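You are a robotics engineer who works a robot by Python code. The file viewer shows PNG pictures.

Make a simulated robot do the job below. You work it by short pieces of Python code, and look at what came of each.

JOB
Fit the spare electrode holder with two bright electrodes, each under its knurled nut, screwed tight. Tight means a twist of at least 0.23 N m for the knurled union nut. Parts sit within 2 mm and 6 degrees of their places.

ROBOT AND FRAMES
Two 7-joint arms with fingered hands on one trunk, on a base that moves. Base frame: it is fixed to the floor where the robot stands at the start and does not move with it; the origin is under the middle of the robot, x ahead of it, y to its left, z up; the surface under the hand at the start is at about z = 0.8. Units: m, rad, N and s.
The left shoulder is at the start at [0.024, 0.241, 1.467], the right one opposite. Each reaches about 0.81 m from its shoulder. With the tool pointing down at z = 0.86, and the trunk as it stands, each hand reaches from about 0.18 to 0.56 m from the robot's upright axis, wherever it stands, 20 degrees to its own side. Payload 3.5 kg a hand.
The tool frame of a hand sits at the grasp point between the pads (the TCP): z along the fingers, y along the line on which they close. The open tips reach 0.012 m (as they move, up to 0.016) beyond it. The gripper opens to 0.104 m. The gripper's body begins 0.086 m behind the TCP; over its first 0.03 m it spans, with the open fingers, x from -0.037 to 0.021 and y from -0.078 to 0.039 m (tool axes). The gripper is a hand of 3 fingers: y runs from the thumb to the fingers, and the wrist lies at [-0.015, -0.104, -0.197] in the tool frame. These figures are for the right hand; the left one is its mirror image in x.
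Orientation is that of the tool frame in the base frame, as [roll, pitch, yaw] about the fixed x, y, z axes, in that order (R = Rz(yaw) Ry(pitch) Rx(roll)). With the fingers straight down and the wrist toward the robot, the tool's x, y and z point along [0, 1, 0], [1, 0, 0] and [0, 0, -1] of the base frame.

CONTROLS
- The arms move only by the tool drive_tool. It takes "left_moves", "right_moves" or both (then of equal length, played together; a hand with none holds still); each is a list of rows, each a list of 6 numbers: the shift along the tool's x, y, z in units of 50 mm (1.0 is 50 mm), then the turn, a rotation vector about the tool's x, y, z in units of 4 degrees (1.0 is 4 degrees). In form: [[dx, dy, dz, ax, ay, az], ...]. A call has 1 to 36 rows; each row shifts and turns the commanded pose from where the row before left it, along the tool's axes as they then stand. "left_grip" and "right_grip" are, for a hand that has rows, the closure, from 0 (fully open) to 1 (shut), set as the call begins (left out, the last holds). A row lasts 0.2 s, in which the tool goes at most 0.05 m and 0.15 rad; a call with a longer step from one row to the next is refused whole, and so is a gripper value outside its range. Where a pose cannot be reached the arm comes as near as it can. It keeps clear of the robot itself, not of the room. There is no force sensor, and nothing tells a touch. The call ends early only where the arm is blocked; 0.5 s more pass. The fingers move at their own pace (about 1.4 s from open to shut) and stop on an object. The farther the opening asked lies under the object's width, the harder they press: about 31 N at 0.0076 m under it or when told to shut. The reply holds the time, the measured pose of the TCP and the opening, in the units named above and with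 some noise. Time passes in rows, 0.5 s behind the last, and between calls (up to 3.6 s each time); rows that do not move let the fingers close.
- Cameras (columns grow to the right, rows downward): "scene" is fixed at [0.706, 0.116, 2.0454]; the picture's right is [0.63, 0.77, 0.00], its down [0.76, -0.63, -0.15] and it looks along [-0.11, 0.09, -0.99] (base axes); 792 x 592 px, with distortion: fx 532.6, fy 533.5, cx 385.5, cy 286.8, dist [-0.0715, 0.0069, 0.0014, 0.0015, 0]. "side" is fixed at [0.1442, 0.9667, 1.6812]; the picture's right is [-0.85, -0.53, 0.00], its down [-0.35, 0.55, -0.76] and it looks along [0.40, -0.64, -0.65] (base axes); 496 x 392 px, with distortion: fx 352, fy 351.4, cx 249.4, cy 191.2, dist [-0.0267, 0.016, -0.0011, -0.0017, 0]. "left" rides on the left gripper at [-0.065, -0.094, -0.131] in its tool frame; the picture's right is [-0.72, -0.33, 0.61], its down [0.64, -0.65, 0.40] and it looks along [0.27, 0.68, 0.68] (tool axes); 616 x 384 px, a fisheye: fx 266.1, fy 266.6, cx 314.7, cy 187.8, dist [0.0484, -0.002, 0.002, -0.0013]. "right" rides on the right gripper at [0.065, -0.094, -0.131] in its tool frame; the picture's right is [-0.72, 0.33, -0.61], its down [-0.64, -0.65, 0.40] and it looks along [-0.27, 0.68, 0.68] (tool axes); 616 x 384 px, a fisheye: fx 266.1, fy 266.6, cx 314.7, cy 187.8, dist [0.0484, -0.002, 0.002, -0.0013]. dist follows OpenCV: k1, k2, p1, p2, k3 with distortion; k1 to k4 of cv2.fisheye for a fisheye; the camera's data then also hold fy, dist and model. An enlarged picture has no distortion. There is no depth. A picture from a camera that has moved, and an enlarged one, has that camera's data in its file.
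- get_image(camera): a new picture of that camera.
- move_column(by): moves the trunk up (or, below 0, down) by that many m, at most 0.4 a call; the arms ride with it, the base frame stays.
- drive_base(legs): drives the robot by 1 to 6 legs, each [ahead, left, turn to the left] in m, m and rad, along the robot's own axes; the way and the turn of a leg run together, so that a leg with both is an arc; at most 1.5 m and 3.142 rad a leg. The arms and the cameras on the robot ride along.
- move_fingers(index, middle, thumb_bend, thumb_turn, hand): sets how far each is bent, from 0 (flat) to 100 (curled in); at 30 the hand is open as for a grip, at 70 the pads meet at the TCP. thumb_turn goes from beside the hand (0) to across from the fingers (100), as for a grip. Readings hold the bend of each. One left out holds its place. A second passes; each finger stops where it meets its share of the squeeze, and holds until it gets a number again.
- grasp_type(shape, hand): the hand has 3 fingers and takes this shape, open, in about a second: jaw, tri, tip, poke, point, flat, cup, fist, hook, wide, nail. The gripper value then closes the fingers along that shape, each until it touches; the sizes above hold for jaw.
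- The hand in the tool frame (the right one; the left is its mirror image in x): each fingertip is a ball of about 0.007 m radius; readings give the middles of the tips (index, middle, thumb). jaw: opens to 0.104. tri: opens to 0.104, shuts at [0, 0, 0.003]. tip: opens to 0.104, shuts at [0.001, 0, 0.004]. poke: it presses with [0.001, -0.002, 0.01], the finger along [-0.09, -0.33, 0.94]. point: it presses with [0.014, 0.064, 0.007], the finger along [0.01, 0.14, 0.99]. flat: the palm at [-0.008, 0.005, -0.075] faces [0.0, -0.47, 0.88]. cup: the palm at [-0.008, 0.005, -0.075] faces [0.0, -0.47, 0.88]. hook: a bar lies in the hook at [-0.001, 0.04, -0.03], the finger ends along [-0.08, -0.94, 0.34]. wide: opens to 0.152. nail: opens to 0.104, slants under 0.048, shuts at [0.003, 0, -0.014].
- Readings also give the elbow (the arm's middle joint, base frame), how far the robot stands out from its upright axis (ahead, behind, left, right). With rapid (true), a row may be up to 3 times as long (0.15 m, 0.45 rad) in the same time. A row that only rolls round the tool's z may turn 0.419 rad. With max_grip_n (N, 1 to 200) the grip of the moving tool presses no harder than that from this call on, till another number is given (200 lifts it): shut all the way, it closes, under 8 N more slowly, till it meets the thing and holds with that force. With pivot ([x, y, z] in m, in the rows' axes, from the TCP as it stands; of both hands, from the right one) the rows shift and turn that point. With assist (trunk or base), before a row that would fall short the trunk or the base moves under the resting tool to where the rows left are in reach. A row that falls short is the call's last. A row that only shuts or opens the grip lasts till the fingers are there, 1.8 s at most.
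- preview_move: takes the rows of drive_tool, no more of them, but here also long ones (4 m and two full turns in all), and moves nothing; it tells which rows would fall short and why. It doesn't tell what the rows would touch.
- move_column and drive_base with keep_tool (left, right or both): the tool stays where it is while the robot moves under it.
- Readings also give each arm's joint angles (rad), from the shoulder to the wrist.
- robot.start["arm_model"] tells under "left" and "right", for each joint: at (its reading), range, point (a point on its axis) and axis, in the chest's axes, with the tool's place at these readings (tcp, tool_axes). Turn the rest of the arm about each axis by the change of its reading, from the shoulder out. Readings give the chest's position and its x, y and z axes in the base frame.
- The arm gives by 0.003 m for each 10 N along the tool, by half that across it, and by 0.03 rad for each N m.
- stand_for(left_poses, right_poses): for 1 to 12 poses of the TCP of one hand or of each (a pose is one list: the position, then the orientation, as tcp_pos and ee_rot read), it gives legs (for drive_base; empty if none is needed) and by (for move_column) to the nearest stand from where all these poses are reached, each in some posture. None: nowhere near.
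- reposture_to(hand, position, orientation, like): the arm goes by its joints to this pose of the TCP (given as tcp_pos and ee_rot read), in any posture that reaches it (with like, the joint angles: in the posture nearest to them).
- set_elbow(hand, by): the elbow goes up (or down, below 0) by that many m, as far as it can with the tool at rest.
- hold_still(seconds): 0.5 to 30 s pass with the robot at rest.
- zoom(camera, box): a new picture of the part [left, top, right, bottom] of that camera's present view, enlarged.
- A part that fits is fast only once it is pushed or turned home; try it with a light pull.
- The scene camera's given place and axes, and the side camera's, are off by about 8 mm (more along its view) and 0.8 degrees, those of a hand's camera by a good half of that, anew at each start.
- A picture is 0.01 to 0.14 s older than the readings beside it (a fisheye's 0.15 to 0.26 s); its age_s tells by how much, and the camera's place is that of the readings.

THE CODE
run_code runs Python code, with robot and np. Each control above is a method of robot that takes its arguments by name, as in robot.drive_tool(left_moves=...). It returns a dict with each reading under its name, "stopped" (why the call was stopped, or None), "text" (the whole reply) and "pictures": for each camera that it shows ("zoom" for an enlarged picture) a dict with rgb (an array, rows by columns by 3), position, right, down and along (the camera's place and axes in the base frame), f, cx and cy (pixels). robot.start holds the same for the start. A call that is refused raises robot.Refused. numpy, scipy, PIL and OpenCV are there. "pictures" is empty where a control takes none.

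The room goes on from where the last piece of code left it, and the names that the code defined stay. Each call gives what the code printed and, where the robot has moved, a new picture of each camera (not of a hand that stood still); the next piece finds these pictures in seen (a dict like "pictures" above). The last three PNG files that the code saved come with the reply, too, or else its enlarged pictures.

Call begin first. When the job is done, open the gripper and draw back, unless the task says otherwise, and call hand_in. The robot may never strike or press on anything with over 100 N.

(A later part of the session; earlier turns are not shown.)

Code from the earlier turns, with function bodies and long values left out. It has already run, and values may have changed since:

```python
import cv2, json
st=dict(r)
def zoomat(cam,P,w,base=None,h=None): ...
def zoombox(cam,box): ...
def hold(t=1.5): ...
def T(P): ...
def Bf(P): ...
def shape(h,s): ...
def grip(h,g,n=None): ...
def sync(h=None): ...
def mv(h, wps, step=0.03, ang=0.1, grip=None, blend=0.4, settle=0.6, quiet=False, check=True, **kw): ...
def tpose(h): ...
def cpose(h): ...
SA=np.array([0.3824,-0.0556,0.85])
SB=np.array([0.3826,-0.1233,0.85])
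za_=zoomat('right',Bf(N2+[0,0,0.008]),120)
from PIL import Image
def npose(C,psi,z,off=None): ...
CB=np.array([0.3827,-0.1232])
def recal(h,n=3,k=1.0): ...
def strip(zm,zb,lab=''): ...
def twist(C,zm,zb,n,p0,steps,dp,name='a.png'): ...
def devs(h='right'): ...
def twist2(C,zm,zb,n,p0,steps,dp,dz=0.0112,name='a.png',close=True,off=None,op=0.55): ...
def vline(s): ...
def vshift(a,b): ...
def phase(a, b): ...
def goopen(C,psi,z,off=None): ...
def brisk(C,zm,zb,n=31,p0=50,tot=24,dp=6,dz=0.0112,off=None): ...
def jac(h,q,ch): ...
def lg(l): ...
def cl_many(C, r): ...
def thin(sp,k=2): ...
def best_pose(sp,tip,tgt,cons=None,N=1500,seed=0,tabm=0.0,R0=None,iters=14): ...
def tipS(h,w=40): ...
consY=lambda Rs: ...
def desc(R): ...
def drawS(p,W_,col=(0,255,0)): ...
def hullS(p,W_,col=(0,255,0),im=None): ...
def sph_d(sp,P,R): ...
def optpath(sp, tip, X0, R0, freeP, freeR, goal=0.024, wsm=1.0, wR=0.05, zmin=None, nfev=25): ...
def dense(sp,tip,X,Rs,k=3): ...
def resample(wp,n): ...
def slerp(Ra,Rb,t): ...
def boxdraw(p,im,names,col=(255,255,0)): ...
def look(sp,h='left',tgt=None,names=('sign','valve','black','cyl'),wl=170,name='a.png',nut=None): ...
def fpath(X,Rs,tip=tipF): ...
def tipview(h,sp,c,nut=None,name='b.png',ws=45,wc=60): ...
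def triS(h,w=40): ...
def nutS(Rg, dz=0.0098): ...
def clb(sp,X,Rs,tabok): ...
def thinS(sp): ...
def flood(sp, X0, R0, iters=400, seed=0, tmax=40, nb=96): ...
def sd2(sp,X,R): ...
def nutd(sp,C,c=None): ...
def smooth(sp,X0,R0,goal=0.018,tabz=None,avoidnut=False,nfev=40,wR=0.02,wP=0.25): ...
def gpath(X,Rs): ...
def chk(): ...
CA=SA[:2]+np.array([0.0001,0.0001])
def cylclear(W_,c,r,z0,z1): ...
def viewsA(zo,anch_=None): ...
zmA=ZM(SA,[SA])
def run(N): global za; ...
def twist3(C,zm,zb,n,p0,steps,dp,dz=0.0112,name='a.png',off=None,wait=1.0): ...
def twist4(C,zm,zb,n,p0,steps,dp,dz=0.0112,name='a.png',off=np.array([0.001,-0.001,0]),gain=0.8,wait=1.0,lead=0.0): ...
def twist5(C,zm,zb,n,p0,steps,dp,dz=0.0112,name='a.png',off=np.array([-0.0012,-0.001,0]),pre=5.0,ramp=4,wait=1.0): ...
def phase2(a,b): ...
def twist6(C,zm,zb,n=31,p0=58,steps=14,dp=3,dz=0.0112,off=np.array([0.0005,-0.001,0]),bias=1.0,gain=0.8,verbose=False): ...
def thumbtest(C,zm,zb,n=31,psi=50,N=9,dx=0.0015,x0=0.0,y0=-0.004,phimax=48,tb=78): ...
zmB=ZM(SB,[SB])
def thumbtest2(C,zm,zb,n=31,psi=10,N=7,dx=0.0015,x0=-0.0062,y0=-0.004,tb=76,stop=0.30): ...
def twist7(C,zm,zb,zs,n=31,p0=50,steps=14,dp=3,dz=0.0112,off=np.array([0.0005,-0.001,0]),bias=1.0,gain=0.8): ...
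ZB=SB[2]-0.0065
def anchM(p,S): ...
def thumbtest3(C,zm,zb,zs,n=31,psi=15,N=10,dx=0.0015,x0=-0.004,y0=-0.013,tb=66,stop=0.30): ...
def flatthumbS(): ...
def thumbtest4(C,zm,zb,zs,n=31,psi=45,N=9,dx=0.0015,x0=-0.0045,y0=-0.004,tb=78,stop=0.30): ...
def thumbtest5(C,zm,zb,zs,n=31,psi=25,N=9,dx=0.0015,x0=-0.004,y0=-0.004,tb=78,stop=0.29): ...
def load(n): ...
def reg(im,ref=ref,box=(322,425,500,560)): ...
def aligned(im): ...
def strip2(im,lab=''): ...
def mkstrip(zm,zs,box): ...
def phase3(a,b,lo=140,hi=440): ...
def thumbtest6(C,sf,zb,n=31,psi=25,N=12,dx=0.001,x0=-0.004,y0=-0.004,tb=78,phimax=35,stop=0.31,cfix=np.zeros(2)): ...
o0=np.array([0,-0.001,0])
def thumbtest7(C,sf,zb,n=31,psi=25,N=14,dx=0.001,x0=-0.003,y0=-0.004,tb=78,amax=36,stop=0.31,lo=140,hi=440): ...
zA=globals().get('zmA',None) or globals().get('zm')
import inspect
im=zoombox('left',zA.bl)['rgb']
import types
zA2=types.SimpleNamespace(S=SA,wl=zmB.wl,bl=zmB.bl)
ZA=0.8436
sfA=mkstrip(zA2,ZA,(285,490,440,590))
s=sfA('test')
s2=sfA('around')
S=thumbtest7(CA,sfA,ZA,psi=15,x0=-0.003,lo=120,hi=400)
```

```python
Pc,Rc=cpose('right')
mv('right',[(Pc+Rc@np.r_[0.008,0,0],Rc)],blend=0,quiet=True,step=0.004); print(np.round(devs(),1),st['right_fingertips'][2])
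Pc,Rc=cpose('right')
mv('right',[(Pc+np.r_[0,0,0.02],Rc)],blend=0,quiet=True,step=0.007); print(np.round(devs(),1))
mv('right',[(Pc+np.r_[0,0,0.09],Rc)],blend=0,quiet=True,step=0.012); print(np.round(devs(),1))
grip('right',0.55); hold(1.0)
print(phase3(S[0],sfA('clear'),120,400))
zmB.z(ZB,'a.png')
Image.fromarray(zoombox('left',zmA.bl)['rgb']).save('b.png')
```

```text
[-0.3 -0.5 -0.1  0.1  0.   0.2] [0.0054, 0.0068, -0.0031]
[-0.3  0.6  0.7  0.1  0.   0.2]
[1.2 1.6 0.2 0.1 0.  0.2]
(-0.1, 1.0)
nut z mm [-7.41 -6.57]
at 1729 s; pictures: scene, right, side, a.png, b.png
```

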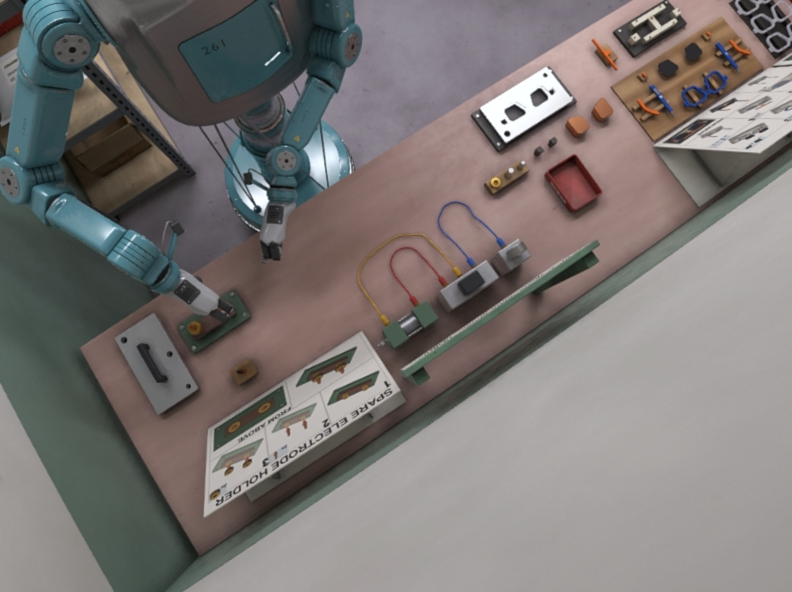

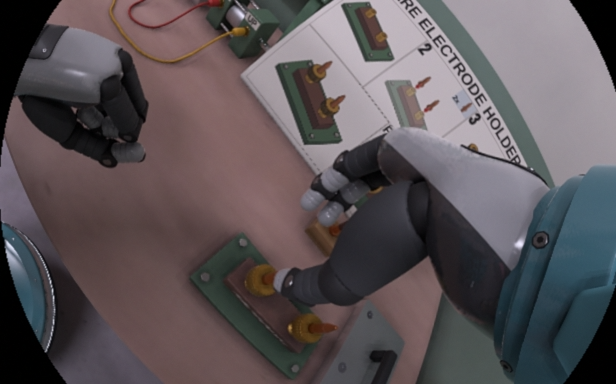

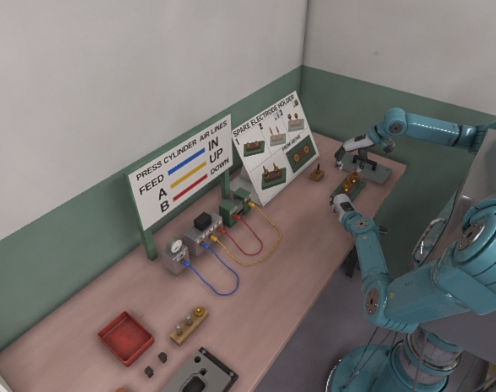

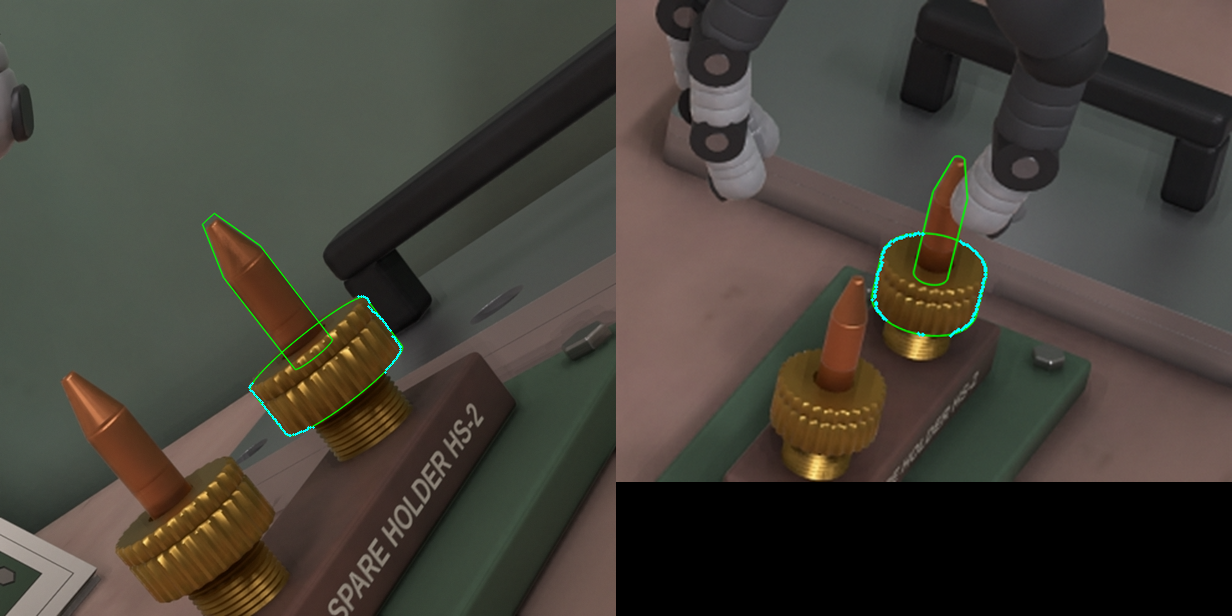

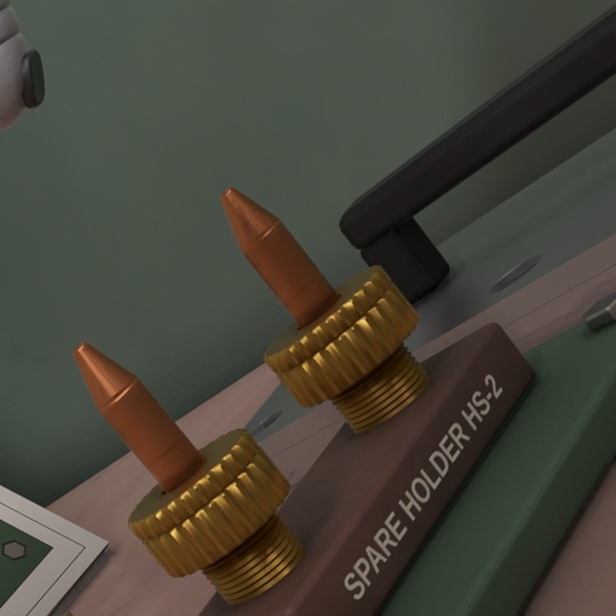

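```python
sync('left')
Pl,Rl=cpose('left'); print(Pl)
mv('left',[(np.array([0.33,0.18,0.96]),Rl)],blend=0)
try:
    mv('left',[(np.array([0.30,0.38,1.02]),Rl)],blend=0)
except Exception as e: print('left',e)
Pr,Rr=cpose('right')
try:
    mv('right',[(Pr+np.r_[0,0,0.05],Rr),(np.array([0.29,0.04,1.03]),Rr)],blend=0)
except Exception as e: print('right',e)
shape('left','jaw'); shape('right','jaw')
grip('right',0.0); grip('left',0.0); hold(2.0)
print(tpose('left')[0],tpose('right')[0],st['left_width'],st['right_width'])
a=zoomat('side',Bf((SA+SB)/2+[0,0,0.01]),70); b=zoomat('scene',Bf((SA+SB)/2+[0.03,0,0.0]),170)
Image.fromarray(a['rgb']).save('a.png'); Image.fromarray(b['rgb']).save('b.png')
```

```text
[0.3553 0.1127 0.8615]
left T [0.3303 0.1819 0.9599] dev mm [ 0.3  1.9 -0.1] deg [ 0. -0. -0.] w 0.0961 q [0.421, 0.25, -1.185, 1.871, -0.424, -0.764, 0.895] elbT [0.0821 0.5768 1.0337]
left T [0.299  0.38   1.0181] dev mm [-1.   0.  -1.9] deg [ 0. -0. -0.] w 0.0961 q [0.311, 0.984, -0.986, 2.395, -0.246, -0.611, 1.033] elbT [0.0287 0.7635 1.1335]
right T [0.2898 0.0395 1.0323] dev mm [-0.2 -0.5  2.3] deg [-0.02  0.09 -0.18] w 0.0459 q [0.169, 0.939, -0.251, 2.477, 0.696, -1.461, 0.6] elbT [ 0.0166 -0.1929  1.1309]
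[0.299  0.38   1.0182] [0.2898 0.0394 1.0324] 0.0973 0.0951
at 1741 s; pictures: scene, right, left, side, a.png, b.png
```

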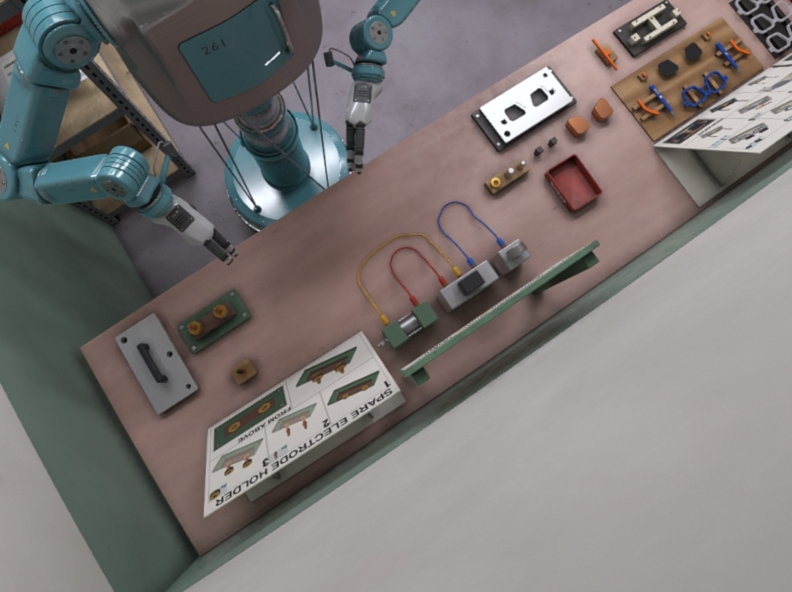

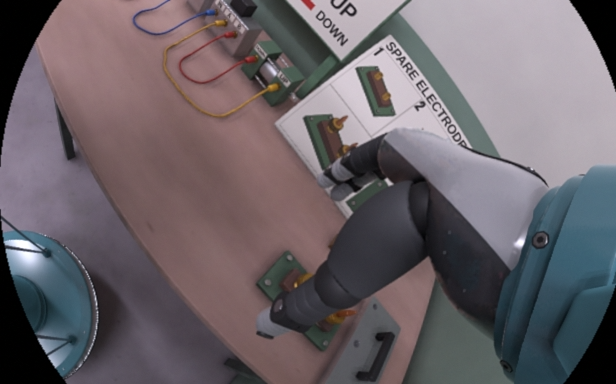

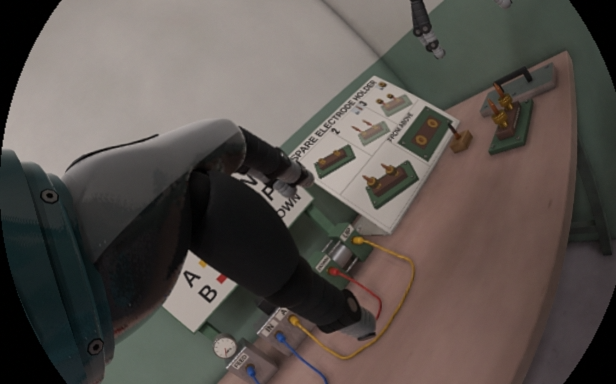

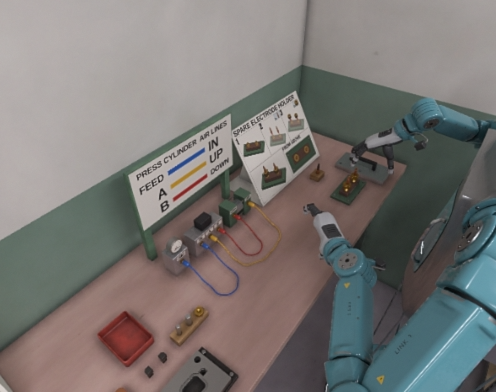

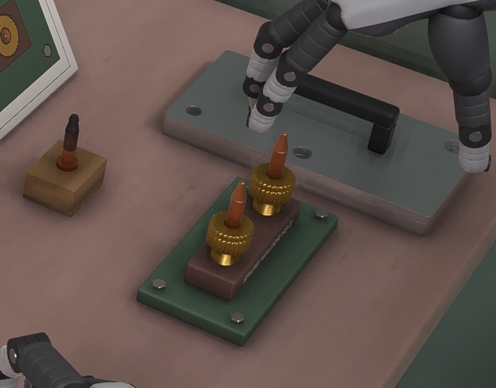

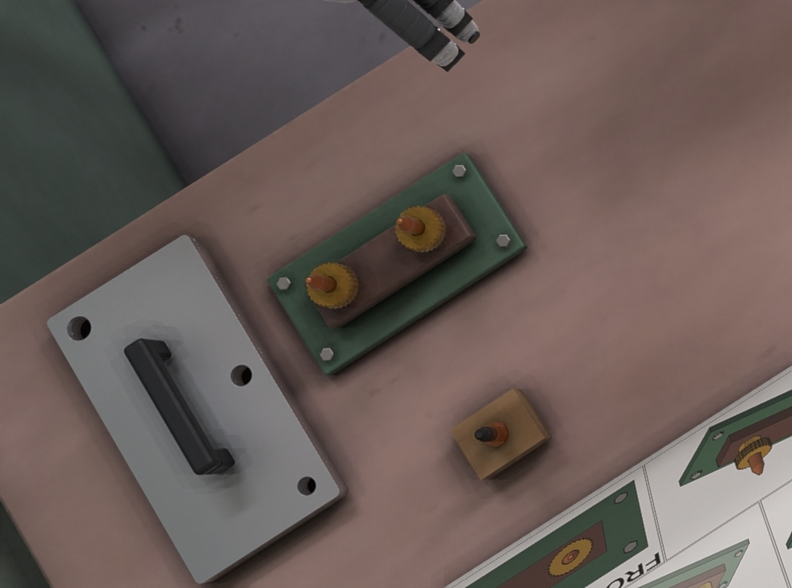

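```python
s0=robot.start['pictures']['scene']['rgb']; s1=seen['scene']['rgb']
d=np.abs(cv2.GaussianBlur(s0,(0,0),1).astype(float)-cv2.GaussianBlur(s1,(0,0),1).astype(float)).max(2)
Image.fromarray(np.hstack([s0,np.repeat(np.clip(d*4,0,255).astype(np.uint8)[...,None],3,2)])).save('a.png')
```

```text
at 1741 s; pictures: a.png
```

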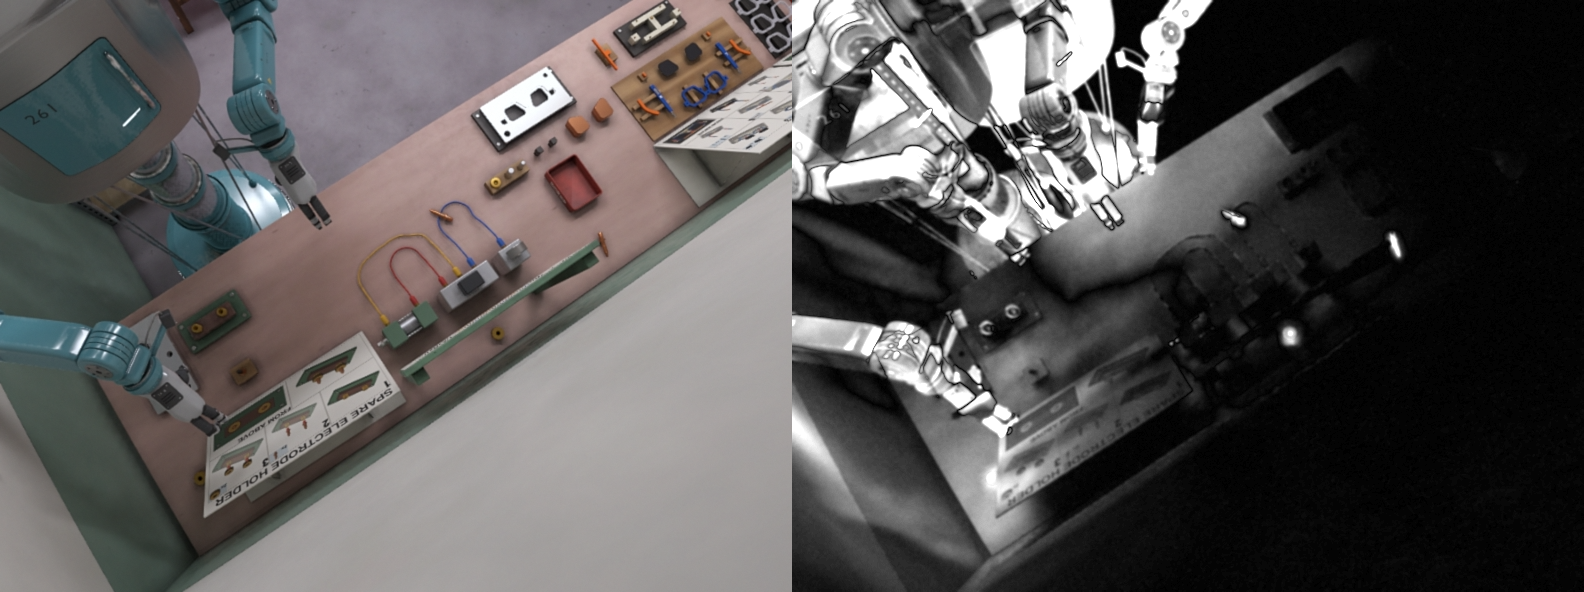

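Request:
hand_in()

```text
Handed in.
```

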